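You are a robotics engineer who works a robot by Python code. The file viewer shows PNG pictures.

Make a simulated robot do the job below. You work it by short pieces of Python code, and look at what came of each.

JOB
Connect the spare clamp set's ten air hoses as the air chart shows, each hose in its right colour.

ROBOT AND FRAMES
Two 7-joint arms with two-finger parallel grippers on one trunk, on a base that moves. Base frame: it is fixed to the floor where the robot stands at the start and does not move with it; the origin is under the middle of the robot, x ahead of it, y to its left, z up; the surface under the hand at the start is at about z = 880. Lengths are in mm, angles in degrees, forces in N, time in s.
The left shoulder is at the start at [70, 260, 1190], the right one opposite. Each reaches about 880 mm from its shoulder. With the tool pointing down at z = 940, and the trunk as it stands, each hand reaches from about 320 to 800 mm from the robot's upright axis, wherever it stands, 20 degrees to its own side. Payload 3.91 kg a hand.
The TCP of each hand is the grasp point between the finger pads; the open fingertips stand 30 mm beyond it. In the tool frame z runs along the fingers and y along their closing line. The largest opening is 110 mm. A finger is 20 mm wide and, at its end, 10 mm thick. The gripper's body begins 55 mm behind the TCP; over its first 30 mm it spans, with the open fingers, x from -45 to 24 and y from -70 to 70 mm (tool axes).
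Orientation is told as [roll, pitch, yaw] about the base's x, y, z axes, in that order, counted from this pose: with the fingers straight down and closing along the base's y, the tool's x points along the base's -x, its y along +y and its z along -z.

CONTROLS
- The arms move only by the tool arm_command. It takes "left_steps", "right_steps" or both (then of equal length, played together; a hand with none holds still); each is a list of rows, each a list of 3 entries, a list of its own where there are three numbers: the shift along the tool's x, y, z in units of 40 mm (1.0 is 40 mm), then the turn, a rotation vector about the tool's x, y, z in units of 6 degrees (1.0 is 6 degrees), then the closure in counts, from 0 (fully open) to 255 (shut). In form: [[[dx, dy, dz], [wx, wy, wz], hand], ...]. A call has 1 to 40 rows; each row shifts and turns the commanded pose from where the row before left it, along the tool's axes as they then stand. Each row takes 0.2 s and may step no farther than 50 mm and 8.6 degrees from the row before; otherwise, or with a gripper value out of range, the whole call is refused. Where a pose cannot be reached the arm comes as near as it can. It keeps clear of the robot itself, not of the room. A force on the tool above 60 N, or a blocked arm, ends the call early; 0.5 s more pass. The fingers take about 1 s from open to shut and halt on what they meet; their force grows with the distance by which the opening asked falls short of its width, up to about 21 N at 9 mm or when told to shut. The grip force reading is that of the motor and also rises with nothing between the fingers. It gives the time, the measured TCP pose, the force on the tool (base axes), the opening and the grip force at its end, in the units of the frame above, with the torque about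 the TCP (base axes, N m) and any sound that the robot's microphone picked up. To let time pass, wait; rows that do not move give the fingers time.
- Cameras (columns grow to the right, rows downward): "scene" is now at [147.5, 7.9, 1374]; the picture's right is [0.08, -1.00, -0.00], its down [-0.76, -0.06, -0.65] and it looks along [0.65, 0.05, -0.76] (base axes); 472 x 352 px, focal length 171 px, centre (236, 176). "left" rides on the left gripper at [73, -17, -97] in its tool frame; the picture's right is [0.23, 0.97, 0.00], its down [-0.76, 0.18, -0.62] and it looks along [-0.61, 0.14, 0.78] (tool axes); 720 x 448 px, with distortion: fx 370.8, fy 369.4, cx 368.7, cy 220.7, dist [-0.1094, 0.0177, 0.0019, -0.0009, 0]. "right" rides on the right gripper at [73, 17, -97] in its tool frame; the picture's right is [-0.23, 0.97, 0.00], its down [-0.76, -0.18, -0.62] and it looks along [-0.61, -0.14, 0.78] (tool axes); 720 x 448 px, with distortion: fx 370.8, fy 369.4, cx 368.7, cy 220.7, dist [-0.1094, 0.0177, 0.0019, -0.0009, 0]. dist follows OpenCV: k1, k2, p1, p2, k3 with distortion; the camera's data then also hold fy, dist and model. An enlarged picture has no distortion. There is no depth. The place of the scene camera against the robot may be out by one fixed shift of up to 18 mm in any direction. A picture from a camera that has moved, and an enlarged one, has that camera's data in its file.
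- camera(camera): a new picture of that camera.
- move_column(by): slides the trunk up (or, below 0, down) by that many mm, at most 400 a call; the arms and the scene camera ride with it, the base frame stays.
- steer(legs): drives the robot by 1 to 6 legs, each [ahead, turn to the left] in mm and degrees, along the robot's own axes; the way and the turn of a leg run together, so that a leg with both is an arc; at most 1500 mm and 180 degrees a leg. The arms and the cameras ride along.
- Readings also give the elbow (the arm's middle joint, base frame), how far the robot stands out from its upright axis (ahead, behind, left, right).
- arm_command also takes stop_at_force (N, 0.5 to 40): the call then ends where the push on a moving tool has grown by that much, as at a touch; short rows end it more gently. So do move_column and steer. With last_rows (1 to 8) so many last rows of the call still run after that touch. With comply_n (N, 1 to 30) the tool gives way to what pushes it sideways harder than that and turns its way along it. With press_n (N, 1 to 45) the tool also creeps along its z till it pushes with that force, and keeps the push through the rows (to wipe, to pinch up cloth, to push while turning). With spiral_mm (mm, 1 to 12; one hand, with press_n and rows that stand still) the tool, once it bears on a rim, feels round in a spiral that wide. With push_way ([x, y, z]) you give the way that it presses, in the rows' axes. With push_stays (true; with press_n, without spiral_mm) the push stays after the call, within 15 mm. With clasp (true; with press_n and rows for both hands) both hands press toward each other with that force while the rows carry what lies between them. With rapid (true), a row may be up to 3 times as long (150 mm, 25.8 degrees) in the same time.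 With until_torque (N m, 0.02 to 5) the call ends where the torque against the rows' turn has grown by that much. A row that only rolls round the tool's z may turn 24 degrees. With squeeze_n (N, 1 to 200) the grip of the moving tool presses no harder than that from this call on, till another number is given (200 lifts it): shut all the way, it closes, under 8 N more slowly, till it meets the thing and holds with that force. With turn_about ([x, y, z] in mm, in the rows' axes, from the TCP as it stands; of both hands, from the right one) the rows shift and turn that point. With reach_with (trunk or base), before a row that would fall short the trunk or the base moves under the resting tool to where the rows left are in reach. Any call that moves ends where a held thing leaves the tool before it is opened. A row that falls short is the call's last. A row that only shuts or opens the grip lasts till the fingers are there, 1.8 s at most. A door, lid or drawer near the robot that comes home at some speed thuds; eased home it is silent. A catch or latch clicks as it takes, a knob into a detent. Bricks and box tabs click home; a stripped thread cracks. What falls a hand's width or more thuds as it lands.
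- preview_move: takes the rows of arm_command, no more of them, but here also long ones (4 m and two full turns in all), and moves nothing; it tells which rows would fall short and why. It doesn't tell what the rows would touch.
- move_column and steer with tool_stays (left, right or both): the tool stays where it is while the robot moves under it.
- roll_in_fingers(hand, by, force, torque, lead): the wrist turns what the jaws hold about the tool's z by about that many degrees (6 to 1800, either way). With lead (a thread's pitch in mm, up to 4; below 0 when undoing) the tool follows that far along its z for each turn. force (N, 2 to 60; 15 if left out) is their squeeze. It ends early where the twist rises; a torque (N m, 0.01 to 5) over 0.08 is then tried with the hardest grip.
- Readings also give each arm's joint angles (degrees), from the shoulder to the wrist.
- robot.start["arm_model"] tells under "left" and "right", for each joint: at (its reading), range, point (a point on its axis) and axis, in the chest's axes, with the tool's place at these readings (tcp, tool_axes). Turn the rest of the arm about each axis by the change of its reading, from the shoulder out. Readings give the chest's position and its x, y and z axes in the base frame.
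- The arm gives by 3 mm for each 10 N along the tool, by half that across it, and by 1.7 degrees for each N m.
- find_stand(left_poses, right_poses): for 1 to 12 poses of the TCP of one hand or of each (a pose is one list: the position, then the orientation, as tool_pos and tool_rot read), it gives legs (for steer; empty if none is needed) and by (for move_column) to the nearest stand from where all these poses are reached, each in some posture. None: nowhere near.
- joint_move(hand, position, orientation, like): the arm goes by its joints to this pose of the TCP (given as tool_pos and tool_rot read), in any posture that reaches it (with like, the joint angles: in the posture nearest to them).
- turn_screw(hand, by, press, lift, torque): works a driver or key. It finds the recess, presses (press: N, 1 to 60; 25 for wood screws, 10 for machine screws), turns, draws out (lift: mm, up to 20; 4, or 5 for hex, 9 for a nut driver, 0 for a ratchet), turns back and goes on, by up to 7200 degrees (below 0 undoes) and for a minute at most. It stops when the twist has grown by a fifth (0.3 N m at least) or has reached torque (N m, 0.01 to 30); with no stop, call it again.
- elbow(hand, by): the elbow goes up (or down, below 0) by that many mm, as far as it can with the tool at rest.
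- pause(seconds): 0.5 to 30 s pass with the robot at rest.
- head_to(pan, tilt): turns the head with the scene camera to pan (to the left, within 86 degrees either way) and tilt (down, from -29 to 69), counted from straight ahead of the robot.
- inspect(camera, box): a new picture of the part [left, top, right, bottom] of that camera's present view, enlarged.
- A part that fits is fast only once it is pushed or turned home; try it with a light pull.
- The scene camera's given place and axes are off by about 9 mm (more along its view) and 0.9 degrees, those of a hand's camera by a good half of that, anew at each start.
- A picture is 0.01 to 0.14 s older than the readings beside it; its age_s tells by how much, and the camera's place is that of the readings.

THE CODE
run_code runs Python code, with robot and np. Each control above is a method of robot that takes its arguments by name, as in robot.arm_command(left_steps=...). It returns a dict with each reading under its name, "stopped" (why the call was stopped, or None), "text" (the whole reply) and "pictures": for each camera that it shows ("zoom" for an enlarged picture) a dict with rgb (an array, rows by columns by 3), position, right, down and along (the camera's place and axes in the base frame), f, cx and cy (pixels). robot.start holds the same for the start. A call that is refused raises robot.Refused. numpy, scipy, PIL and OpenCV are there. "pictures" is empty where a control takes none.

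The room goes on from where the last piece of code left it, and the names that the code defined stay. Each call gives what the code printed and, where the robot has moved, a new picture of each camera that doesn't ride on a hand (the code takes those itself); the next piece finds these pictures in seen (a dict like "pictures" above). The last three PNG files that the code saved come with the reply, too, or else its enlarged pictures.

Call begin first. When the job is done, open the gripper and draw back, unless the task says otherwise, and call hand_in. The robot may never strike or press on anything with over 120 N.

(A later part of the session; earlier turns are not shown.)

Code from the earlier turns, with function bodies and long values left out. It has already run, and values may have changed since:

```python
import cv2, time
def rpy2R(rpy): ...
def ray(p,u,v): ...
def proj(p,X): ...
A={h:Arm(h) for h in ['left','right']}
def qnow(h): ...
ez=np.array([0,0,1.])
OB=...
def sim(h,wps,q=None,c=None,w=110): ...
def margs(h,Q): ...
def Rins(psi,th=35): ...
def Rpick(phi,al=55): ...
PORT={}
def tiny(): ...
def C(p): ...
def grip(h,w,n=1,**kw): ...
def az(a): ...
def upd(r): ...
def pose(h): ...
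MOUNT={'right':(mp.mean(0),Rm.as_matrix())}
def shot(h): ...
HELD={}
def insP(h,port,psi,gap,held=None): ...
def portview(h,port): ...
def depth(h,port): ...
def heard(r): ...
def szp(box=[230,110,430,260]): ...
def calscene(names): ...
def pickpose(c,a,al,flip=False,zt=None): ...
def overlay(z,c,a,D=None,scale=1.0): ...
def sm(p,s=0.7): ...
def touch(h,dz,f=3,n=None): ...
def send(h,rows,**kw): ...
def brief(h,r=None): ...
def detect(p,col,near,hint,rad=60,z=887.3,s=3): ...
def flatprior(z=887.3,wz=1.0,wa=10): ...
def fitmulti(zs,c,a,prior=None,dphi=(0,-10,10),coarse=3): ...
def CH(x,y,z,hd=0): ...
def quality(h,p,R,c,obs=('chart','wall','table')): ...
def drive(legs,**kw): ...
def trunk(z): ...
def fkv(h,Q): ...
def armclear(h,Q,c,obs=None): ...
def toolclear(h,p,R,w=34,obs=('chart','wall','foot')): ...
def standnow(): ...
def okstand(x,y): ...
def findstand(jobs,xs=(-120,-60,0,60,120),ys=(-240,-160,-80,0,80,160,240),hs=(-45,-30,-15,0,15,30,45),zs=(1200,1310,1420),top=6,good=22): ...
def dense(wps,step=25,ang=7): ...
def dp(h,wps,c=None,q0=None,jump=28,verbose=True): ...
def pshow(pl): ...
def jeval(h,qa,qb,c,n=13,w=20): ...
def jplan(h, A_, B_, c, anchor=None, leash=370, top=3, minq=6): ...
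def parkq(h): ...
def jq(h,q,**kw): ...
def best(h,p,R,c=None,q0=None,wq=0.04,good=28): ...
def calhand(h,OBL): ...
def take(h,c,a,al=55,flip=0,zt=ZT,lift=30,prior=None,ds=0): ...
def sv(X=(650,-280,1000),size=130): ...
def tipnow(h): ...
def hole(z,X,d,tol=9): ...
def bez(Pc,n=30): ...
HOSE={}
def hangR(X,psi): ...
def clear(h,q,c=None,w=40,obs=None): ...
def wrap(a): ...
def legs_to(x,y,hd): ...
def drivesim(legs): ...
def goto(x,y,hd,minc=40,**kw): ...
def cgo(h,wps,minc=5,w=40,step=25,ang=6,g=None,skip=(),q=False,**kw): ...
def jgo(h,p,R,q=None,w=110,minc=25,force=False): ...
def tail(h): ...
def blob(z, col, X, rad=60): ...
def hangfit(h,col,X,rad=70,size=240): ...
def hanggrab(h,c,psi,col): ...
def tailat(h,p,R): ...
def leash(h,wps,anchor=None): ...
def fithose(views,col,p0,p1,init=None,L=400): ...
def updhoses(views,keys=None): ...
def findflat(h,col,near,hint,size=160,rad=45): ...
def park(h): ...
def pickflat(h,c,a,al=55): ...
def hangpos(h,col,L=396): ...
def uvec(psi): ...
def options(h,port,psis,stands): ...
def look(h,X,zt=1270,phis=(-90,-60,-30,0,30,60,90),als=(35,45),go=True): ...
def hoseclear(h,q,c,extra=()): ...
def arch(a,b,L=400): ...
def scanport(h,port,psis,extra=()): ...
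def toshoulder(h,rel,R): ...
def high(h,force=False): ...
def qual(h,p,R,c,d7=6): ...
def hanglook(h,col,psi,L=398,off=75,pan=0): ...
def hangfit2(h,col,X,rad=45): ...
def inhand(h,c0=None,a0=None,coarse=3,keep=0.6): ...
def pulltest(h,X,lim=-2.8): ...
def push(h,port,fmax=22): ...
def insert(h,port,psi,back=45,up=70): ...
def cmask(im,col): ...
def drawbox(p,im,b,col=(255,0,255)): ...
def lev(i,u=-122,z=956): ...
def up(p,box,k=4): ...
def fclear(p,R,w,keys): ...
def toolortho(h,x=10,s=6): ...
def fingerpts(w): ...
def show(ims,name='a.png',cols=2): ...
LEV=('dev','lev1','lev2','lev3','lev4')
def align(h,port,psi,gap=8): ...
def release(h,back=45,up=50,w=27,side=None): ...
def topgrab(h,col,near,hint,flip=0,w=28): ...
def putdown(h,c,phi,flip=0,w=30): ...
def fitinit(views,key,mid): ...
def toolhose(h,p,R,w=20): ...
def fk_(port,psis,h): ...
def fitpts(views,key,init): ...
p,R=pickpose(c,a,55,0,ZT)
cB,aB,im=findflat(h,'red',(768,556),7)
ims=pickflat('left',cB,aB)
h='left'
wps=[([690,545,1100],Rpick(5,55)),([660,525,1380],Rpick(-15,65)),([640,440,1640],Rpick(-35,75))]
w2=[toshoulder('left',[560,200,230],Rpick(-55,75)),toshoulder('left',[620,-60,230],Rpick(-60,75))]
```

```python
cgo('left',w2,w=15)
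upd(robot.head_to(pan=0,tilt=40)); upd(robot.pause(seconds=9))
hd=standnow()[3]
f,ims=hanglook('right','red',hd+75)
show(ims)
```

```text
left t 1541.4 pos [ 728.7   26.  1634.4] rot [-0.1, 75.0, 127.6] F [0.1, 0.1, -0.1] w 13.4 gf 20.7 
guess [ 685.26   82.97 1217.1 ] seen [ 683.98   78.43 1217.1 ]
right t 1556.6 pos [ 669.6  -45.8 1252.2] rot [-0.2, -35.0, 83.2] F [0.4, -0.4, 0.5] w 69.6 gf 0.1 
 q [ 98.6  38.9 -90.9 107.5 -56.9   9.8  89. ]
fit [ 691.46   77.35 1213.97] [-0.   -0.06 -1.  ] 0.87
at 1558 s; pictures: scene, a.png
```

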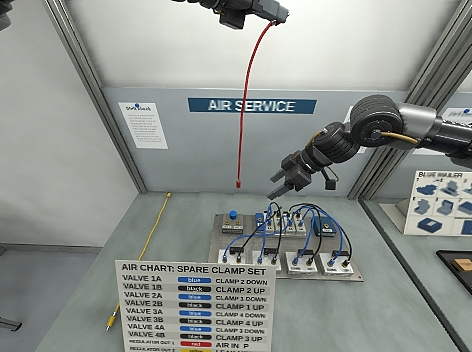

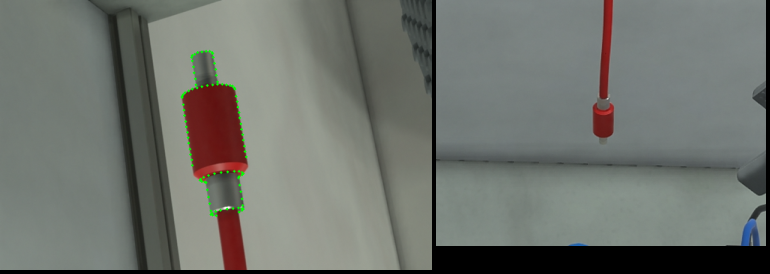

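```python
print(clear('right',qnow('right'),w=70))
pg,Rg=hangR(f[0],hd+75); print(sim('right',[(pg,Rg)],w=44))
print({k:np.round(v[v[:,2].argmax()]) for k,v in HOSE.items()})
print(pose('right')[0]+pose('right')[1]@MOUNT['right'][0])
```

```text
{'chart': (168, 'tool'), 'foot': (349, 'tool'), 'wall': (247, 'tool'), 'table': (352, 'tool'), 'dev': (292, 'tool'), 'knob': (290, 'tool'), 'postL': (703, 'tool'), 'postR': (400, 'upper'), 'lev1': (284, 'tool'), 'lev2': (274, 'tool'), 'lev3': (304, 'tool'), 'lev4': (336, 'tool'), 'arm': (212, 'wrist'), 'hose': (98, 'tool')}
(0.0, array([ 96.35,  22.25, -92.11,  93.45, -54.73,   7.05,  90.18]), {'chart': (183, 'tool'), 'foot': (345, 'tool'), 'wall': (214, 'tool'), 'table': (334, 'tool'), 'dev': (274, 'tool'), 'knob': (239, 'tool'), 'postL': (594, 'tool'), 'postR': (393, 'upper'), 'lev1': (262, 'tool'), 'lev2': (272, 'tool'), 'lev3': (305, 'tool'), 'lev4': (342, 'tool'), 'arm': (151, 'wrist'), 'hose': (92, 'tool')})
{'3A': array([ 699., -220., 1126.]), '4A': array([ 657., -182., 1132.]), '4B': array([ 688., -206., 1126.]), '3B': array([ 715., -247., 1101.]), '2A': array([ 729., -115., 1035.]), '2B': array([ 660.,  -40., 1093.]), '1A': array([ 661.,  -31., 1135.]), '1B': array([ 671.,  -74., 1122.])}
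[ 639.31 -159.16 1289.47]
at 1558 s; pictures: none, as the robot has not moved
```

```python
ims=hanggrab('right',f[0],hd+75,'red'); print(HELD['right']); show(ims)
```

```text
fit [ 691.29   76.62 1214.52] [ 0.   -0.04 -1.  ] 0.88
 fit [ 691.73   78.62 1214.47] [ 0.01 -0.05 -1.  ] 0.84
right t 1563.8 pos [ 689.2   61.6 1232. ] rot [-0.1, -35.1, 83.2] F [-0.6, 0.1, 0.0] w 13.6 gf 20.8 
inhand c [-2.14 -0.36 25.07] angle 53.8 ay 0.003 good [0.92, 0.69, 0.86]
(array([-1.93, -0.32, 24.74]), array([0.58, 0.  , 0.81]))
at 1564 s; pictures: scene, a.png
```

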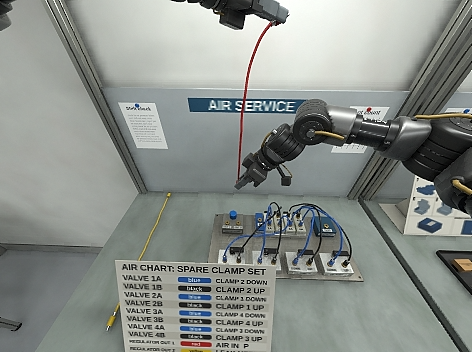

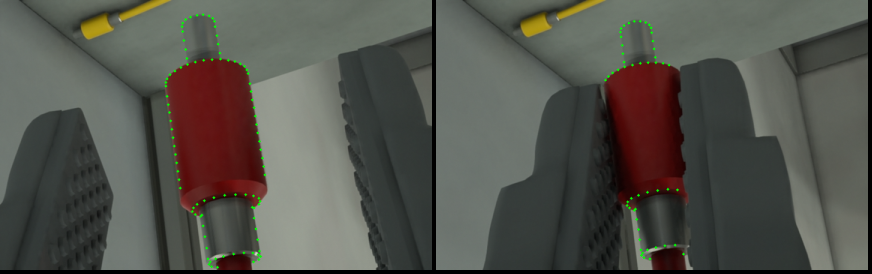

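```python
print('left P')
options('left','P',(-95,-105,-115),[(x,y,z,hd) for x,y in ((100,160),(80,220),(60,240)) for z in (1405,) for hd in (0,-15,-30,-45)])
print('right O1')
options('right','O1',(-10,0,10,20),[(x,y,z,hd) for x,y in ((100,160),(80,220),(60,240)) for z in (1330,1405) for hd in (-10,0,10,20)])
```

```text
left P
[100, 160, 1405, 0] -95:-- | -105:-- | -115:--
[100, 160, 1405, -15] -95:q27/33 h37 c129 w138 | -105:q20/29 h33 c115 w123 | -115:--
[100, 160, 1405, -30] -95:q44/39 h37 c146 w138 | -105:q45/39 h32 c145 w123 | -115:q41/38 h28 c145 w103
[100, 160, 1405, -45] -95:q45/41 h37 c154 w138 | -105:q45/41 h32 c162 w123 | -115:q46/35 h28 c160 w103
[80, 220, 1405, 0] -95:-- | -105:-- | -115:--
[80, 220, 1405, -15] -95:-- | -105:-- | -115:--
[80, 220, 1405, -30] -95:q44/41 h37 c129 w138 | -105:q38/38 h33 c133 w123 | -115:q24/36 h28 c127 w103
[80, 220, 1405, -45] -95:q49/45 h37 c148 w138 | -105:q46/41 h32 c155 w123 | -115:q45/36 h28 c154 w103
[60, 240, 1405, 0] -95:-- | -105:-- | -115:--
[60, 240, 1405, -15] -95:-- | -105:-- | -115:--
[60, 240, 1405, -30] -95:q36/41 h37 c128 w138 | -105:q21/38 h32 c115 w123 | -115:--
[60, 240, 1405, -45] -95:q50/41 h37 c145 w138 | -105:q45/43 h32 c144 w123 | -115:q41/39 h28 c148 w103
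right O1
[100, 160, 1330, -10] -10:q12/2 h27 c24 w232 | 0:q18/6 h23 c33 w236 | 10:q22/17 h1 c42 w238 | 20:q25/24 h-16 c45 w234
[100, 160, 1330, 0] -10:q8/14 h27 c82 w232 | 0:q8/7 h23 c42 w236 | 10:q19/6 h1 c64 w238 | 20:q30/18 h-16 c73 w234
[100, 160, 1330, 10] -10:q14/14 h27 c86 w232 | 0:q8/8 h23 c81 w236 | 10:q12/-1 h1 c66 w238 | 20:q24/11 h-16 c84 w234
[100, 160, 1330, 20] -10:q11/8 h27 c86 w232 | 0:q14/9 h23 c82 w236 | 10:-- | 20:q18/-1 h-16 c84 w234
[100, 160, 1405, -10] -10:q14/6 h27 c23 w232 | 0:q18/13 h23 c37 w236 | 10:q22/21 h1 c34 w238 | 20:q25/25 h-16 c47 w234
[100, 160, 1405, 0] -10:q17/11 h27 c32 w232 | 0:q26/2 h23 c50 w236 | 10:q34/14 h1 c56 w238 | 20:q38/26 h-16 c62 w234
[100, 160, 1405, 10] -10:q10/16 h27 c86 w232 | 0:q16/8 h23 c63 w236 | 10:q29/5 h1 c81 w238 | 20:q41/18 h-16 c84 w234
[100, 160, 1405, 20] -10:q16/6 h27 c86 w232 | 0:q8/11 h23 c82 w236 | 10:q23/2 h1 c81 w238 | 20:q37/12 h-16 c84 w234
[80, 220, 1330, -10] -10:q14/4 h27 c21 w232 | 0:q24/12 h23 c52 w236 | 10:q28/23 h1 c52 w238 | 20:q31/30 h-16 c51 w234
[80, 220, 1330, 0] -10:q5/8 h27 c80 w232 | 0:q15/-1 h23 c42 w236 | 10:q27/12 h1 c59 w238 | 20:q37/24 h-16 c66 w234
[80, 220, 1330, 10] -10:q8/14 h27 c86 w232 | 0:q6/2 h23 c44 w236 | 10:q18/6 h1 c55 w238 | 20:q35/18 h-16 c82 w234
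[80, 220, 1330, 20] -10:q8/-1 h27 c86 w232 | 0:q2/8 h23 c82 w236 | 10:q12/-1 h1 c81 w238 | 20:q30/12 h-16 c84 w234
[80, 220, 1405, -10] -10:q21/11 h27 c35 w232 | 0:q25/18 h23 c44 w236 | 10:q27/28 h1 c54 w238 | 20:q30/32 h-16 c50 w234
[80, 220, 1405, 0] -10:q20/8 h27 c30 w232 | 0:q30/10 h23 c63 w236 | 10:q40/23 h1 c64 w238 | 20:q43/34 h-16 c64 w234
[80, 220, 1405, 10] -10:q12/10 h27 c35 w232 | 0:q24/2 h23 c68 w236 | 10:q36/12 h1 c79 w238 | 20:q45/30 h-16 c68 w234
[80, 220, 1405, 20] -10:q8/15 h27 c86 w232 | 0:q18/2 h23 c64 w236 | 10:q34/6 h1 c79 w238 | 20:q39/24 h-16 c74 w234
[60, 240, 1330, -10] -10:q18/6 h27 c45 w232 | 0:q26/18 h23 c45 w236 | 10:q29/24 h1 c42 w238 | 20:q31/32 h-16 c53 w234
[60, 240, 1330, 0] -10:q10/3 h27 c19 w232 | 0:q20/6 h23 c38 w236 | 10:q30/18 h1 c69 w238 | 20:q35/30 h-16 c68 w234
[60, 240, 1330, 10] -10:q6/8 h27 c85 w232 | 0:q12/-1 h23 c55 w236 | 10:q24/12 h1 c57 w238 | 20:q37/24 h-16 c70 w234
[60, 240, 1330, 20] -10:q8/12 h27 c86 w232 | 0:q2/2 h23 c27 w236 | 10:q20/4 h1 c54 w238 | 20:q33/12 h-16 c84 w234
[60, 240, 1405, -10] -10:q23/15 h27 c31 w232 | 0:q25/24 h23 c49 w236 | 10:q29/30 h1 c45 w238 | 20:q30/33 h-16 c51 w234
[60, 240, 1405, 0] -10:q24/5 h27 c48 w232 | 0:q35/15 h23 c55 w236 | 10:q41/26 h1 c67 w238 | 20:q39/35 h-16 c64 w234
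[60, 240, 1405, 10] -10:q18/8 h27 c36 w232 | 0:q30/6 h23 c62 w236 | 10:q41/18 h1 c68 w238 | 20:q46/34 h-16 c69 w234
[60, 240, 1405, 20] -10:q8/9 h27 c23 w232 | 0:q24/-1 h23 c73 w236 | 10:q39/12 h1 c69 w238 | 20:q42/30 h-16 c76 w234
at 1564 s; pictures: none, as the robot has not moved
```

```python
pr,Rr=pose('right'); cgo('right',[(pr+[0,0,35],Rr)],w=15)
wps=[([700,160,1540],rpy2R([0,50,150])),([690,240,1460],rpy2R([0,10,205])),([690,270,1270],Rins(-78,35))]
print(leash('left',wps), sim('left',wps,w=15))
cgo('left',wps,w=15)
show([sm(shot('scene')['rgb'],2)])
```

```text
right t 1564.9 pos [ 690.7   61.6 1267.3] rot [-0.2, -35.1, 83.2] F [0.0, -0.9, -0.4] w 13.6 gf 20.7 
(171, 351) (0.0, array([ 99.55,  36.19, -90.37,  81.31, -67.15,  28.29,  57.69]), {'chart': (246, 'tool'), 'foot': (392, 'tool'), 'wall': (181, 'tool'), 'table': (371, 'tool'), 'dev': (326, 'tool'), 'knob': (310, 'tool'), 'postL': (294, 'wrist'), 'postR': (605, 'tool'), 'lev1': (343, 'tool'), 'lev2': (419, 'tool'), 'lev3': (518, 'tool'), 'lev4': (630, 'tool'), 'arm': (124, 'tool'), 'hose': (305, 'tool')})
left t 1572.4 pos [ 689.8  271.4 1270.6] rot [0.5, -35.2, -78.0] F [0.6, 1.2, -0.9] w 13.4 gf 21.1
at 1572 s; pictures: scene, a.png
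```

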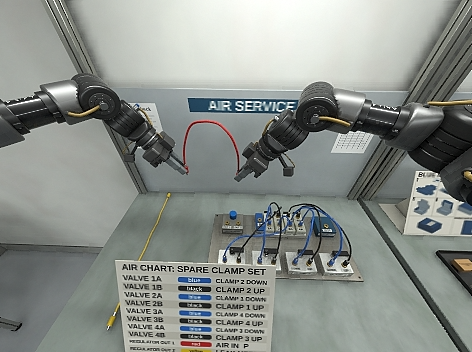

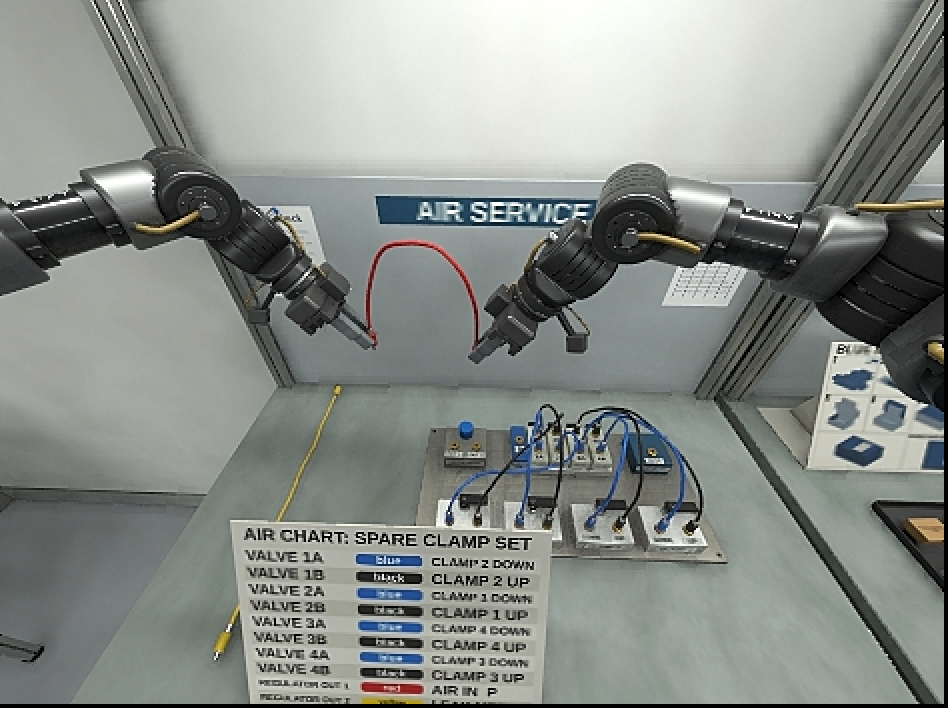

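```python
s=standnow(); print(s)
legs=[[0,float(-50-s[3])],[-160.,0.]]
print(drivesim(legs+[[0,103],[124,0],[0,-88]]))
drive(legs); print(standnow())
goto(80,220,-35)
upd(robot.head_to(pan=15,tilt=45))
tiny(); show([sm(shot('scene')['rgb'],2)])
brief('left'); brief('right')
```

```text
[ 110.4    -1.   1411.6     8.17]
{'chart': (123, 'right', 'tool'), 'foot': (355, 'right', 'tool'), 'wall': (135, 'left', 'tool'), 'table': (369, 'right', 'tool'), 'dev': (309, 'right', 'tool'), 'knob': (274, 'left', 'tool'), 'postL': (183, 'left', 'wrist'), 'postR': (309, 'left', 'tool'), 'lev1': (291, 'right', 'tool'), 'lev2': (290, 'right', 'tool'), 'lev3': (290, 'right', 'tool'), 'lev4': (291, 'right', 'tool'), 'arm': (173, 'left', 'tool'), 'hose': (114, 'right', 'tool')}
base [5.7, 122.0, -50.0] 
[   3.8   124.6  1411.7   -49.92]
[[0.0, -79.0], [-122.0, 0.0], [0.0, 94.0]] {}
base [47.2, 174.6, -129.0] stopped in leg 2: the robot was blocked (the scanner: something stands in the base's way); the commanded pose is now the measured one
[  47.9  174.8 1411.6 -129.1]
left t 1585.7 pos [-194.  -419.7 1271.6] rot [0.4, -35.0, 144.8] F [-0.3, 0.2, 0.2] w 13.4 gf 20.3 
right t 1585.7 pos [-333.9 -263.9 1268.1] rot [-0.2, -35.0, -54.1] F [-0.6, -0.5, -1.1] w 13.6 gf 20.7
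at 1586 s; pictures: scene, t.png, a.png
```

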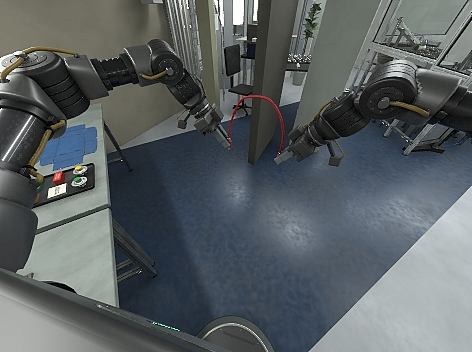

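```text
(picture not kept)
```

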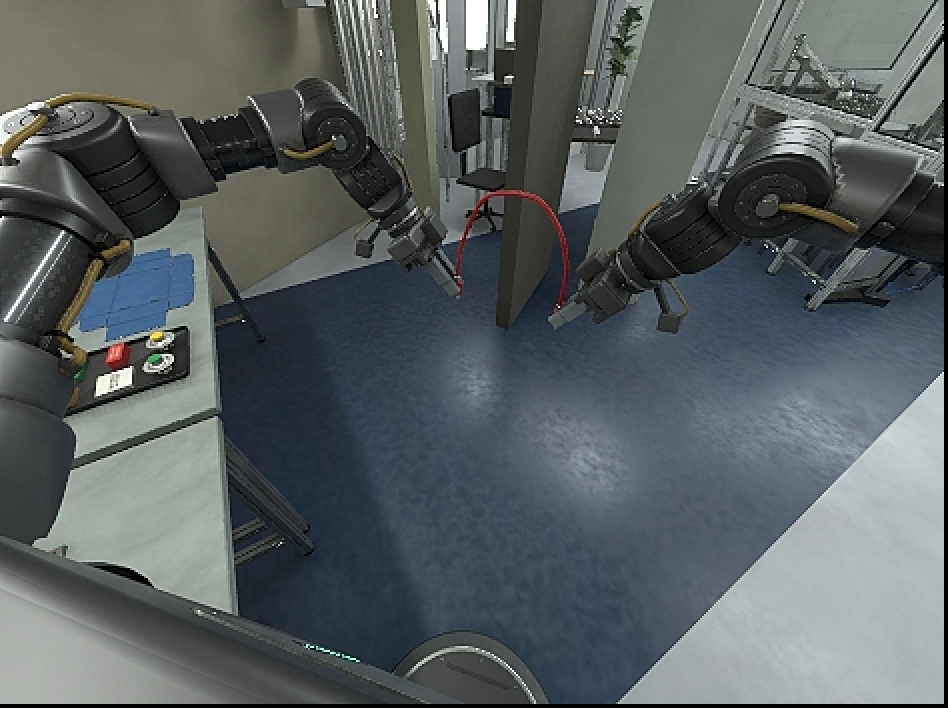

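```python
r=upd(robot.pause(seconds=0.5)); print(r['text'])
print([k for k in r.keys()])
```

```text
time: 1586.2
left_tool_pos: [-193.8, -419.4, 1271.3]
left_tool_rot: [0.4, -35.0, 144.8]
left_wrist_force: [0.2, -0.4, -0.6]
left_mean force: [-0.04, -0.08, 0.27]
left_ft_torque: [-0.01, -0.02, 0.04]
left_gripper_width: 13.4
left_gripper_force: 20.8
left_joint angles: [102.9, 36.5, -97.1, 82.6, -61.3, 30.6, 60.4]
left_elbow: [165.2, -413.4, 1480.2]
right_tool_pos: [-334.2, -264.9, 1267.6]
right_tool_rot: [-0.2, -35.0, -54.1]
right_wrist_force: [-0.8, 0.0, -1.1]
right_mean force: [-0.45, 0.0, -0.73]
right_ft_torque: [-0.04, 0.05, -0.01]
right_gripper_width: 13.6
right_gripper_force: 21.3
right_joint angles: [99.1, 22.2, -89.8, 93.5, -57.6, 9.2, 91.7]
right_elbow: [-510.4, 77.6, 1469.2]
trunk travel left (down, up): [-921.0, 19.0]
robot x, y, heading: [47.3, 174.6, -129.0]
stands out: [669.0, 284.0, 535.0, 437.0]
chest position: [47.9, 174.9, 1411.6]
chest axes: [[-0.6307, -0.776, -0.0003], [0.776, -0.6307, -0.0001], [-0.0001, -0.0003, 1.0]]
head pan, tilt: [14.9, 45.0]
stops so far: 1
['stopped', 'text', 'time', 'left_tool_pos', 'left_tool_rot', 'left_wrist_force', 'left_mean force', 'left_ft_torque', 'left_gripper_width', 'left_gripper_force', 'left_joint angles', 'left_elbow', 'right_tool_pos', 'right_tool_rot', 'right_wrist_force', 'right_mean force', 'right_ft_torque', 'right_gripper_width', 'right_gripper_force', 'right_joint angles', 'right_elbow', 'trunk travel left (down, up)', 'robot x, y, heading', 'stands out', 'chest position', 'chest axes', 'head pan, tilt', 'stops so far', 'pictures']
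at 1586 s; pictures: scene
```

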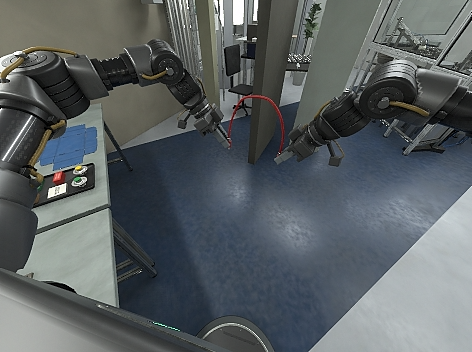

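```python
print(robot.start['text'][:1200])
legs=[[70.,0.],[0.,140.]]
print(drivesim(legs))
drive(legs); print(standnow())
upd(robot.head_to(pan=40,tilt=69)); a1=shot('scene')['rgb']
upd(robot.head_to(pan=80,tilt=69)); a2=shot('scene')
tiny(); show([sm(a1,1.6),sm(a2['rgb'],1.6)])
```

```text
time: 0.0
left_tool_pos: [503.3, 155.3, 1251.3]
left_tool_rot: [0.0, 0.1, 0.0]
left_wrist_force: [0.1, 0.0, -0.3]
left_ft_torque: [-0.01, -0.02, -0.02]
left_gripper_width: 110.1
left_gripper_force: 0.1
left_joint angles: [144.6, 11.6, -121.5, 86.2, -79.4, 53.9, 154.2]
left_elbow: [302.0, 310.8, 1487.5]
right_tool_pos: [336.4, -191.1, 1176.5]
right_tool_rot: [0.1, -0.2, 0.0]
right_wrist_force: [1.4, -0.7, 0.3]
right_ft_torque: [-0.02, 0.02, -0.01]
right_gripper_width: 109.8
right_gripper_force: 0.1
right_joint angles: [137.7, 33.4, -90.6, 135.8, -76.3, 45.7, -162.0]
right_elbow: [294.6, -443.2, 1435.6]
trunk travel left (down, up): [-700.0, 240.0]
robot x, y, heading: [-1.7, -1.6, 0.0]
stands out: [557.0, 284.0, 388.0, 506.0]
chest position: [-0.4, 0.4, 1189.9]
chest axes: [[1.0, 0.0, -0.0002], [0.0, 1.0, 0.0001], [0.0002, -0.0001, 1.0]]
head pan, tilt: [4.7, 49.4]
{'chart': (122, 'right', 'tool'), 'foot': (354, 'right', 'tool'), 'wall': (226, 'left', 'wrist'), 'table': (369, 'right', 'tool'), 'dev': (309, 'right', 'tool'), 'knob': (289, 'left', 'tool'), 'postL': (300, 'left', 'tool'), 'postR': (463, 'left', 'wrist'), 'lev1': (290, 'right', 'tool'), 'lev2': (292, 'right', 'tool'), 'lev3': (297, 'left', 'tool'), 'lev4': (318, 'left', 'tool'), 'arm': (172, 'left', 'tool'), 'hose': (118, 'left', 'tool')}
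base [3.5, 120.6, 10.4] 
[   3.5   120.6  1411.2    10.46]
at 1596 s; pictures: scene, t.png, a.png
```

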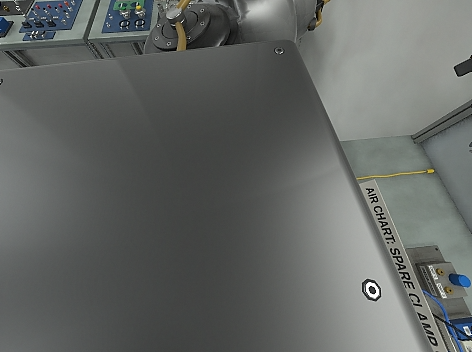

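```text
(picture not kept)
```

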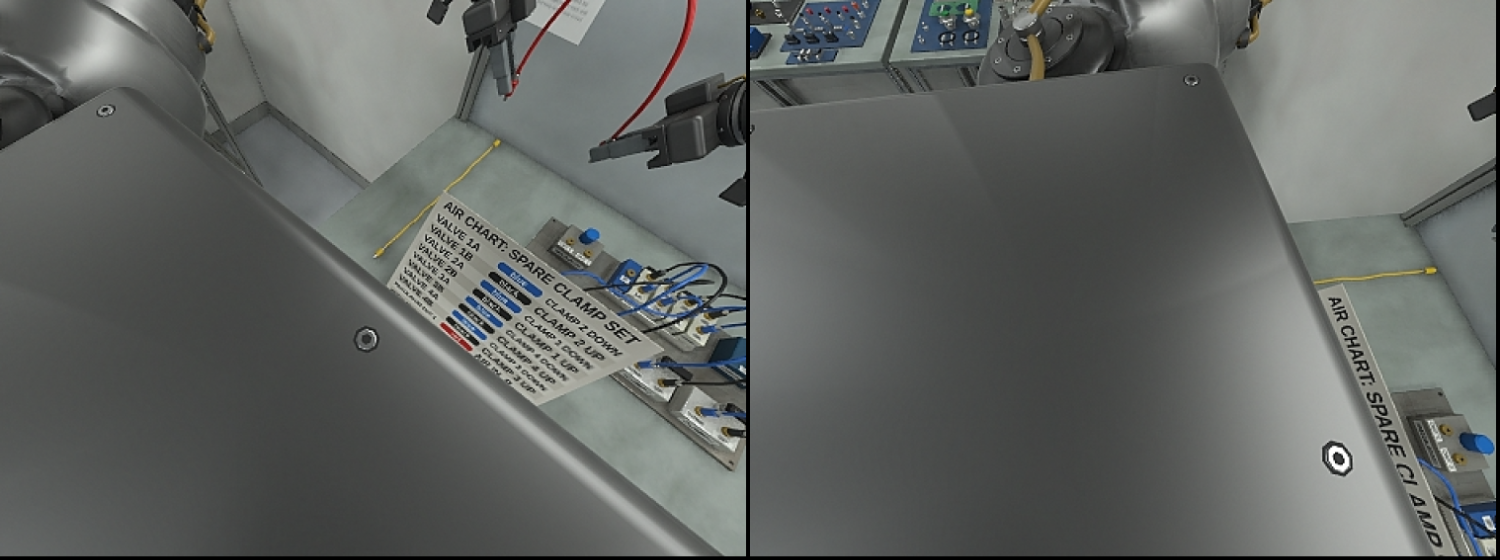

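```python
upd(robot.head_to(pan=0,tilt=48)); sc=shot('scene'); im=sm(sc['rgb'],2).copy(); pc=C(sc)
c0,Rc,hs=OB['chart']
for i in (-1,1):
    for j in (-1,1):
        X=c0+Rc@np.array([i*hs[0],j*hs[1],0]); u,v=proj(pc,X); cv2.circle(im,(int(u*2),int(v*2)),4,(255,0,255),-1); print(np.round(X))
for k in ('O1','O2','P','TEST'):
    u,v=proj(pc,PORT[k]); cv2.circle(im,(int(u*2),int(v*2)),2,(255,0,0),-1)
show([im])
```

```text
[322. -72. 882.]
[ 476.  -54. 1146.]
[270. 356. 883.]
[ 424.  374. 1147.]
at 1598 s; pictures: scene, a.png
```

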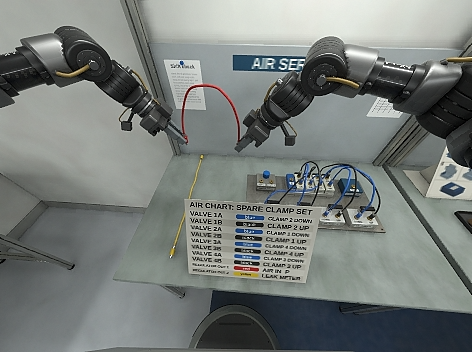

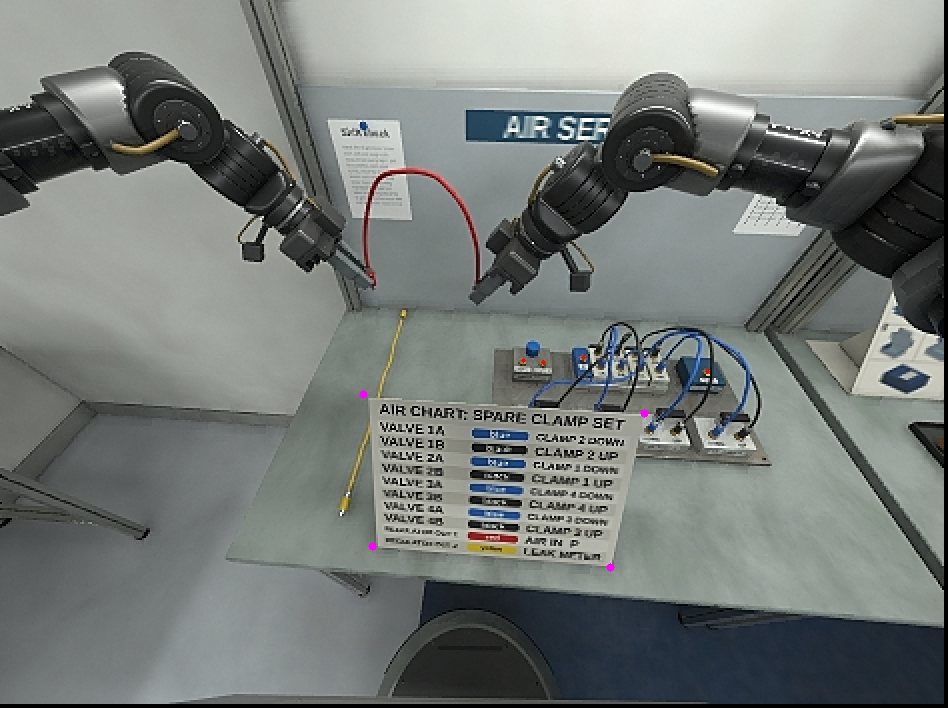

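```python
def onz(u,v,z):
    o,d=ray(pc,u/2,v/2); return np.round(o+d*(z-o[2])/d[2])
print('foot L',onz(366,594,0),'foot R',onz(684,620,0))
for z in (0,100,200,300): print(z,[onz(u,v,z) for u,v in ((470,610),(380,690),(552,690))])
print('table edge',onz(228,558,880),onz(944,625,880))
```

```text
foot L [258. 577.   0.] foot R [ 411. -599.    0.]
0 [array([287., 178.,   0.]), array([ 21., 428.,   0.]), array([ 132., -131.,    0.])]
100 [array([279., 176., 100.]), array([ 30., 410., 100.]), array([ 133., -114.,  100.])]
200 [array([271., 174., 200.]), array([ 38., 393., 200.]), array([135., -96., 200.])]
300 [array([262., 172., 300.]), array([ 46., 375., 300.]), array([136., -78., 300.])]
table edge [203. 606. 880.] [ 345. -602.  880.]
at 1598 s; pictures: none, as the robot has not moved
```

```python
def legs_to(x,y,hd):
    s=standnow(); d=np.array([x-s[0],y-s[1]]); L=np.linalg.norm(d)
    if L<15: return [[0,float(wrap(hd-s[3]))]]
    a=az(d)
    if abs(wrap(a-7))>90: a=wrap(a+180); L=-L
    return [l for l in [[0,float(wrap(a-s[3]))],[float(L),0],[0,float(wrap(hd-a))]] if abs(l[0])+abs(l[1])>0.7]
print(legs_to(80,220,-35))
goto(80,220,-35)
upd(robot.head_to(pan=15,tilt=45))
tiny(); show([sm(shot('scene')['rgb'],2)])
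brief('left'); brief('right')
```

```text
[[0, 41.945124567589176], [125.27126565976732, 0], [0, -87.36169154067932]]
[[0.0, 42.0], [125.0, 0.0], [0.0, -87.0]] {}
base [80.0, 221.5, -34.7] 
[  81.2   220.6  1410.9   -34.47]
left t 1606.2 pos [ 694.1   27.3 1271.3] rot [0.3, -35.1, -120.5] F [-0.2, -0.2, -0.1] w 13.4 gf 20.7 
right t 1606.2 pos [ 551.  -125.4 1268. ] rot [-0.1, -35.1, 40.6] F [-0.2, 0.5, 0.0] w 13.6 gf 20.6
at 1606 s; pictures: scene, t.png, a.png
```

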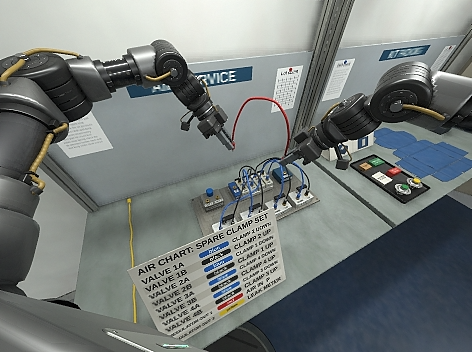

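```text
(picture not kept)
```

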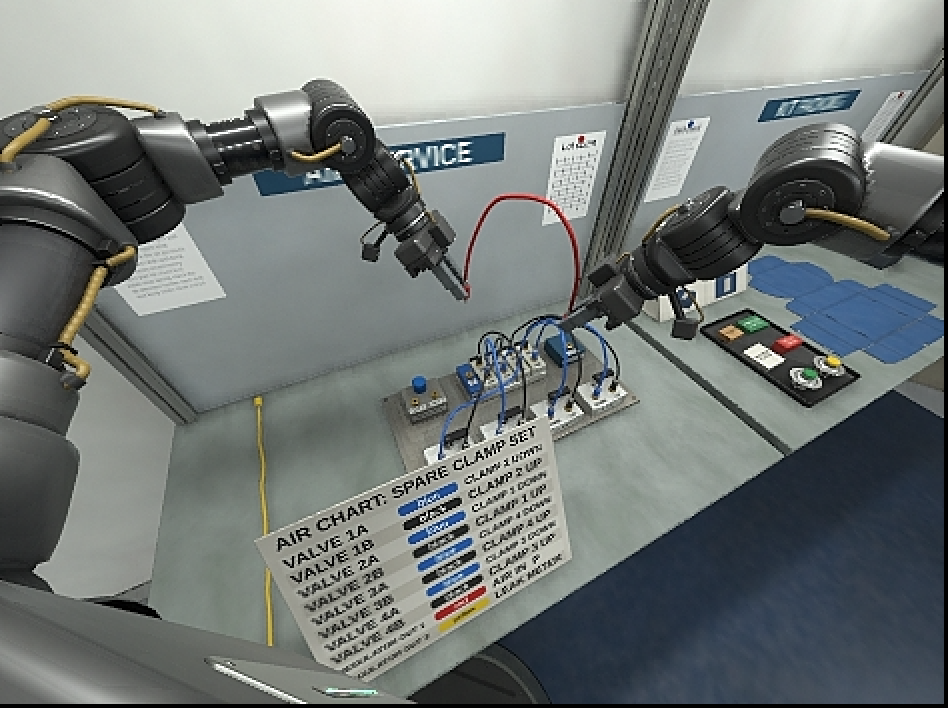

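```python
psi=-103
pi_,Ri=insP('left','P',psi,8)
Lw=[(pi_+[0,0,270]-uvec(psi)*45,Ri),(pi_+[0,0,120]-uvec(psi)*45,Ri),(pi_+[0,0,45]-uvec(psi)*20,Ri)]
Rw=[([600,-70,1240],Rins(35,5))]
print('L',sim('left',Lw[:1],w=15)); print('L',sim('left',Lw+[(pi_-[0,0,18],Ri)],w=15)); print('R',sim('right',Rw,w=15))
print(leash('left',Lw+[(pi_-[0,0,18],Ri)],anchor=tailat('right',*Rw[0])))
```

```text
L (0.0, array([101.76,  39.21, -96.48,  75.12, -60.05,  26.16,  66.87]), {'chart': (215, 'upper'), 'foot': (395, 'tool'), 'wall': (112, 'wrist'), 'table': (372, 'tool'), 'dev': (312, 'tool'), 'knob': (279, 'tool'), 'postL': (267, 'upper'), 'postR': (576, 'tool'), 'lev1': (308, 'tool'), 'lev2': (314, 'tool'), 'lev3': (362, 'tool'), 'lev4': (442, 'tool'), 'arm': (192, 'tool'), 'hose': (136, 'tool')})
L (0.0, array([  73.18,   25.91, -102.35,   52.56,  -36.19,   22.09,   55.34]), {'chart': (146, 'upper'), 'foot': (210, 'tool'), 'wall': (112, 'wrist'), 'table': (85, 'tool'), 'dev': (25, 'tool'), 'knob': (19, 'tool'), 'postL': (264, 'upper'), 'postR': (544, 'tool'), 'lev1': (120, 'tool'), 'lev2': (121, 'tool'), 'lev3': (192, 'tool'), 'lev4': (307, 'tool'), 'arm': (192, 'tool'), 'hose': (36, 'tool')})
R (0.1, array([ 107.07,  -12.99, -107.01,   52.91,  -77.98,   26.06,   87.86]), {'chart': (127, 'tool'), 'foot': (328, 'tool'), 'wall': (322, 'tool'), 'table': (339, 'tool'), 'dev': (279, 'tool'), 'knob': (321, 'tool'), 'postL': (707, 'tool'), 'postR': (530, 'tool'), 'lev1': (276, 'tool'), 'lev2': (260, 'tool'), 'lev3': (275, 'tool'), 'lev4': (339, 'tool'), 'arm': (78, 'tool'), 'hose': (98, 'tool')})
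(110, 287)
at 1606 s; pictures: none, as the robot has not moved
```

```python
cgo('left',Lw[:1],w=15)
cgo('right',[([597,-72,1236],Rins(35,5))],w=15)
cgo('left',Lw[1:],w=15,step=15,skip=LEV,stop_at_force=4)
tiny(); show([sv((720,0,1080),150),shot('left')['rgb']])
```

```text
left t 1607.6 pos [ 767.3   46.5 1272.1] rot [0.0, -36.1, -103.3] F [-0.6, -0.2, -0.3] w 13.4 gf 21.2 
right t 1609.7 pos [ 596.1  -71.6 1235.7] rot [-0.1, -5.1, 34.9] F [-0.1, -0.4, 0.2] w 13.6 gf 20.6 
left t 1619.6 pos [ 761.2   21.  1045.3] rot [-0.2, -36.1, -102.7] F [0.4, 0.3, -0.6] w 13.4 gf 20.9
at 1620 s; pictures: scene, t.png, a.png
```

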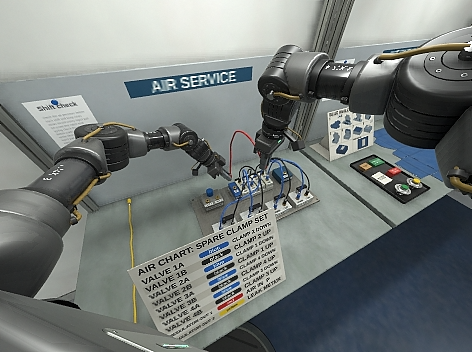

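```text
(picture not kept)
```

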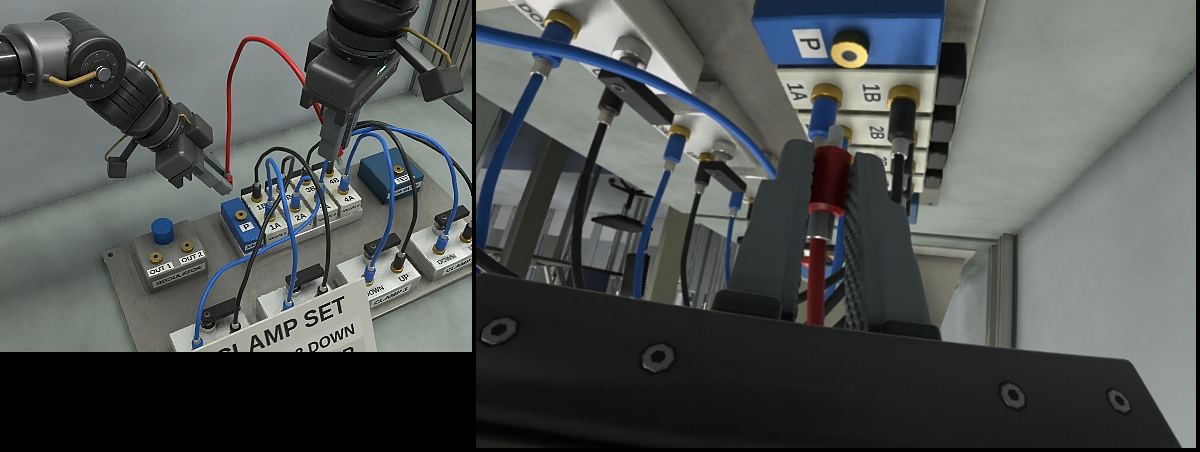

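```python
ims=align('left','P',psi); show(ims)
```

```text
near {'hose': (34, 'tool')}
inhand c [-4.9  -0.19 25.66] angle 52.2 ay -0.005 good [0.84, 0.84, 0.82]
hole True port corr [ 2.01 -0.27  0.03] tip-port [-0.67 -0.3  10.29] axis [ 0.01  0.01 -1.  ]
at 1622 s; pictures: scene, a.png
```

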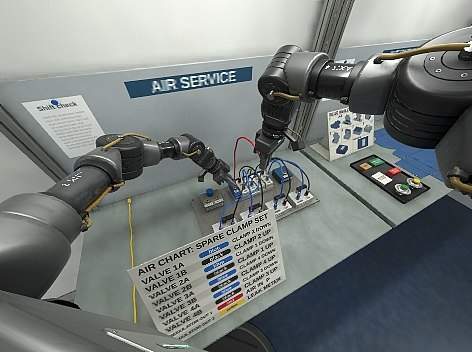

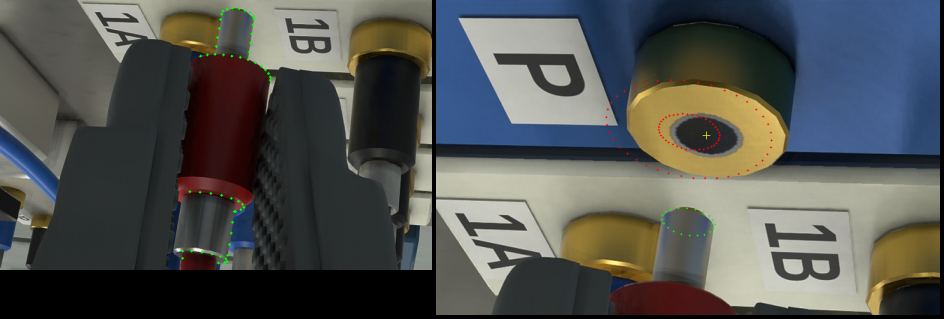

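```python
ok=push('left','P'); print(ok)
z,im2,tip=portview('left','P'); show([z['rgb']])
```

```text
entered [-0.2 -1.2 -5.8] [0.7, 0.4, 3.1] False
   ['heard: snap']
snap True [  0.4  -2.2 -12.3] [0.7, 1.5, 15.2]
pull [2.5, -1.6, -4.0] depth -13.7
pressed [2.6, 0.2, 13.5] -12.1
True
at 1647 s; pictures: scene, a.png
```

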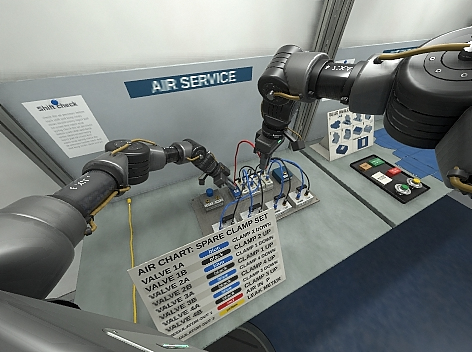

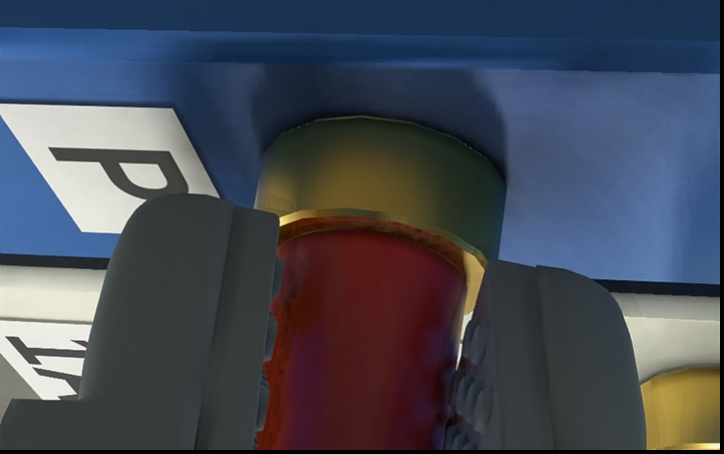

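```python
release('left',back=45,up=80,w=27)
p,R=pose('left'); wps=[([740,230,1230],Rins(-100,35)),([660,330,1330],Rins(-90,35))]
print(sim('left',wps,w=27)); cgo('left',wps,w=27)
tiny(); show([sv((720,0,1080),150)])
```

```text
left t 1654.5 pos [ 767.3   38.4 1111.6] rot [0.3, -36.6, -103.2] F [0.2, 0.7, -0.1] w 27.3 gf 0.0 
(0.0, array([111.13,  84.36, -80.74, 121.8 , -78.92,  26.5 ,  82.18]), {'chart': (186, 'upper'), 'foot': (296, 'tool'), 'wall': (115, 'wrist'), 'table': (226, 'tool'), 'dev': (166, 'tool'), 'knob': (132, 'tool'), 'postL': (204, 'upper'), 'postR': (596, 'tool'), 'lev1': (198, 'tool'), 'lev2': (213, 'tool'), 'lev3': (288, 'tool'), 'lev4': (395, 'tool'), 'arm': (169, 'tool'), 'hose': (94, 'tool')})
left t 1658.8 pos [ 659.9  330.  1330.9] rot [0.1, -34.8, -90.0] F [0.6, -0.2, 0.4] w 27.3 gf 0.2
at 1659 s; pictures: scene, t.png, a.png
```

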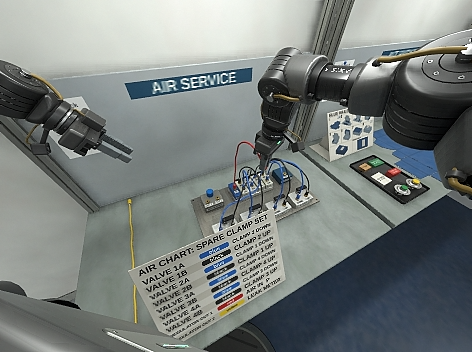

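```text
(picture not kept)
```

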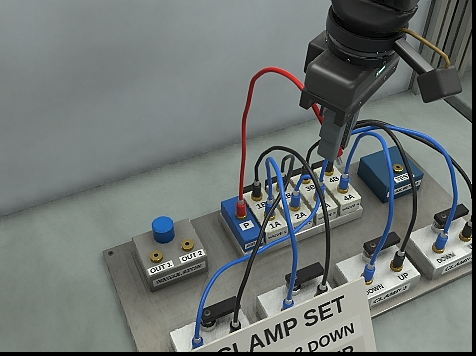

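```python
s=standnow(); p,R=pose('right'); q=qnow('right')
for hd_ in (-25,-15,-5,3):
    c=CH(s[0],s[1],s[2],hd_); cp,cR=c
    q,e=A['right'].ik(cR.T@(p-cp),cR.T@R,q,margin=1); cl=clear('right',q,c,15); cl2=clear('left',qnow('left'),c,27,obs=list(OB))
    print(hd_,round(e,1),np.round(q),{k:v for k,v in cl.items() if v[0]<110},{k:v for k,v in cl2.items() if v[0]<150})
drive([[0,float(2-s[3])]],tool_stays='right'); print(standnow()); brief('right'); print(qnow('right'))
upd(robot.head_to(pan=-10,tilt=45)); tiny(); show([sv((720,50,1080),170)])
```

```text
-25 0.0 [ 108.    4. -107.   75.  -74.   21.  102.] {'hose': (96, 'tool')} {}
-15 0.0 [ 109.   20. -106.   90.  -76.   16.  111.] {'hose': (96, 'tool')} {}
-5 0.0 [ 110.   35. -105.  103.  -78.   13.  118.] {'hose': (96, 'tool')} {}
3 0.0 [ 112.   47. -106.  112.  -80.   11.  123.] {'hose': (96, 'tool')} {}
base [81.5, 221.3, 1.8] 
[  80.3   221.4  1414.4     1.98]
right t 1665.0 pos [ 595.4  -71.7 1236.2] rot [-0.1, -4.9, 35.2] F [-0.1, -0.3, -0.6] w 13.6 gf 21.2 
[ 113.    45.2 -107.5  111.3  -79.1   11.9  122.2]
at 1666 s; pictures: scene, t.png, a.png
```

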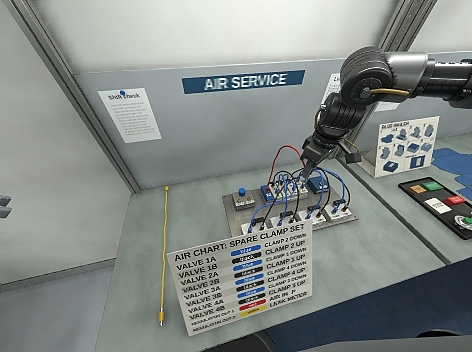

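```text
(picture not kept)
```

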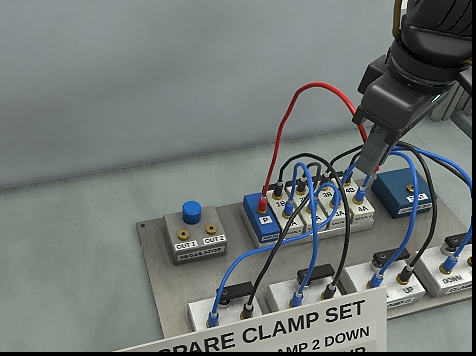

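```python
h='right'
for psi in (0,4,8):
    pi_,Ri=insP(h,'O1',psi,8)
    wps=[([660,40,1230],Rins(32,8)),([705,135,1170],Rins(24,22)),(pi_+[0,8,90],Rins(psi+6,33)),(pi_+[0,0,40],Ri),(pi_-[0,0,20],Ri)]
    print(psi,leash(h,wps,anchor=PORT['P']+ez*34))
    for n in (3,5):
        e,q,c=sim(h,wps[:n],w=27); print('  ',n,e,np.round(q),round(float(margs(h,q[None])[0])),{k:v for k,v in c.items() if v[0]<100})
    # release path
    b=-Ri[:,2]; e,q,c=sim(h,wps+[(pi_-[0,0,20]+b*40,Ri),(pi_-[0,0,20]+b*40+[0,0,60],Ri)],w=27); print('   rel',e,np.round(q),{k:v for k,v in c.items() if v[0]<100})
```

```text
0 (148, 287)
   3 0.0 [  89.   16. -109.   94.  -60.  -33.  160.] 12 {'knob': (94, 'tool'), 'hose': (74, 'tool')}
   5 0.0 [  78.   13. -116.   83.  -47.  -42.  157.] 15 {'chart': (82, 'wrist'), 'table': (76, 'tool'), 'dev': (16, 'tool'), 'knob': (26, 'tool'), 'lev1': (52, 'tool'), 'hose': (23, 'tool')}
   rel 0.0 [  85.   16. -106.   97.  -68.  -43.  171.] {'chart': (59, 'wrist'), 'table': (76, 'tool'), 'dev': (16, 'tool'), 'knob': (26, 'tool'), 'lev1': (52, 'tool'), 'hose': (23, 'tool')}
4 (148, 287)
   3 0.0 [  89.   18. -109.   95.  -57.  -33.  154.] 18 {'chart': (98, 'tool'), 'knob': (93, 'tool'), 'hose': (74, 'tool')}
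   5 0.0 [  78.   15. -116.   84.  -43.  -41.  150.] 22 {'chart': (81, 'wrist'), 'table': (76, 'tool'), 'dev': (16, 'tool'), 'knob': (24, 'tool'), 'lev1': (46, 'tool'), 'hose': (14, 'tool')}
   rel 0.0 [  86.   17. -109.   99.  -62.  -42.  165.] {'chart': (58, 'wrist'), 'table': (76, 'tool'), 'dev': (16, 'tool'), 'knob': (24, 'tool'), 'lev1': (46, 'tool'), 'hose': (14, 'tool')}
8 (148, 287)
   3 0.0 [  89.   19. -109.   95.  -54.  -32.  149.] 23 {'chart': (98, 'tool'), 'knob': (93, 'tool'), 'hose': (74, 'tool')}
   5 0.0 [  77.   17. -115.   85.  -40.  -41.  144.] 28 {'chart': (81, 'wrist'), 'table': (76, 'tool'), 'dev': (16, 'tool'), 'knob': (23, 'tool'), 'lev1': (40, 'tool'), 'hose': (5, 'tool')}
   rel 0.0 [  86.   20. -109.  100.  -58.  -41.  159.] {'chart': (58, 'wrist'), 'table': (76, 'tool'), 'dev': (16, 'tool'), 'knob': (23, 'tool'), 'lev1': (40, 'tool'), 'hose': (5, 'tool')}
at 1666 s; pictures: none, as the robot has not moved
```

```python
psi=5; pi_,Ri=insP(h,'O1',psi,8)
wps=[([660,40,1230],Rins(32,8)),([705,135,1170],Rins(24,22)),(pi_+[0,8,90],Rins(psi+6,33))]
cgo(h,wps,w=15,step=18)
v1=sv((720,70,1040),130)
cgo(h,[(pi_+[0,0,35],Ri)],w=15,step=12,skip=LEV,stop_at_force=4)
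tiny(); show([v1,sv((720,70,1040),130),shot('right')['rgb']],cols=2)
```

```text
right t 1671.1 pos [ 704.1  134.5 1085.4] rot [-0.2, -32.7, 11.2] F [0.2, 0.4, -0.5] w 13.6 gf 21.5 
right t 1673.8 pos [ 704.   129.1 1030.6] rot [-0.2, -35.6, 5.0] F [-0.4, 0.5, -1.2] w 13.6 gf 21.1
at 1674 s; pictures: scene, t.png, a.png
```

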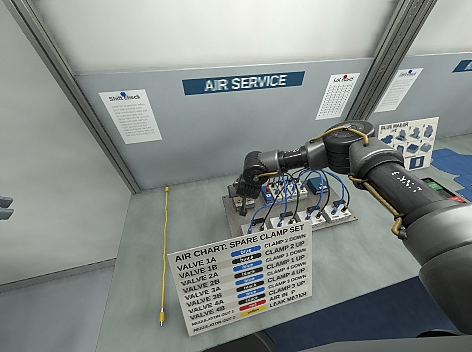

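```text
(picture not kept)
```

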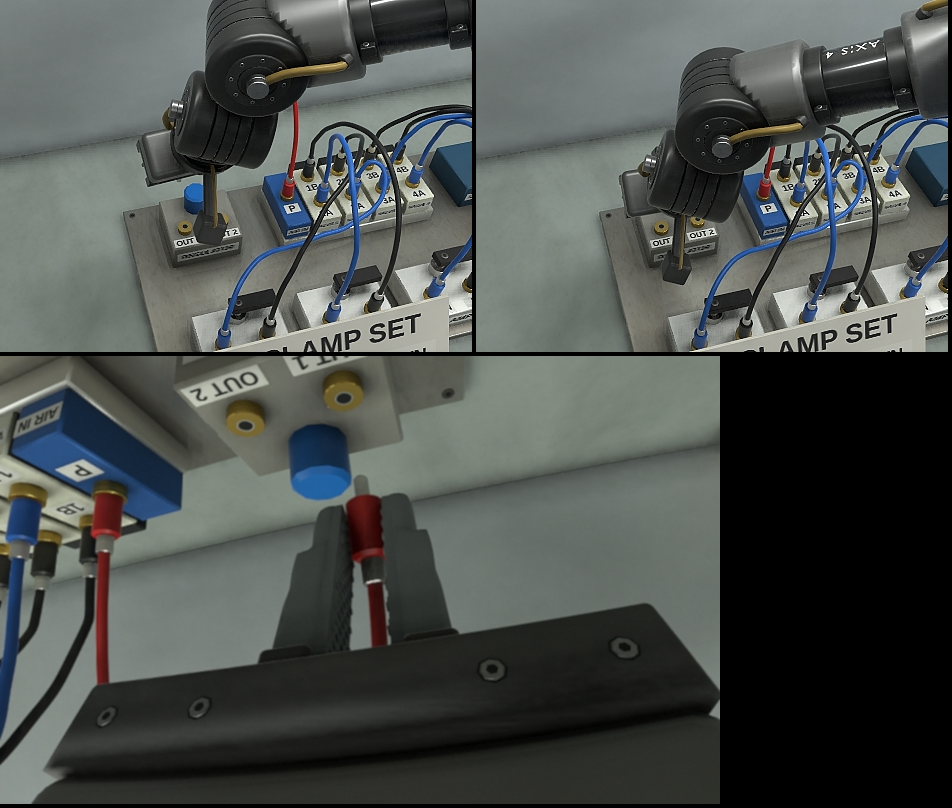

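```python
ims=align('right','O1',psi); show(ims)
```

```text
near {'knob': (24, 'tool'), 'hose': (21, 'tool')}
inhand c [-1.97 -0.33 24.95] angle 54.1 ay 0.0 good [0.9, 0.9, 0.9]
hole True port corr [ 0.14 -0.53  0.25] tip-port [1.1  0.87 7.31] axis [-0.    0.01 -1.  ]
at 1676 s; pictures: scene, a.png
```

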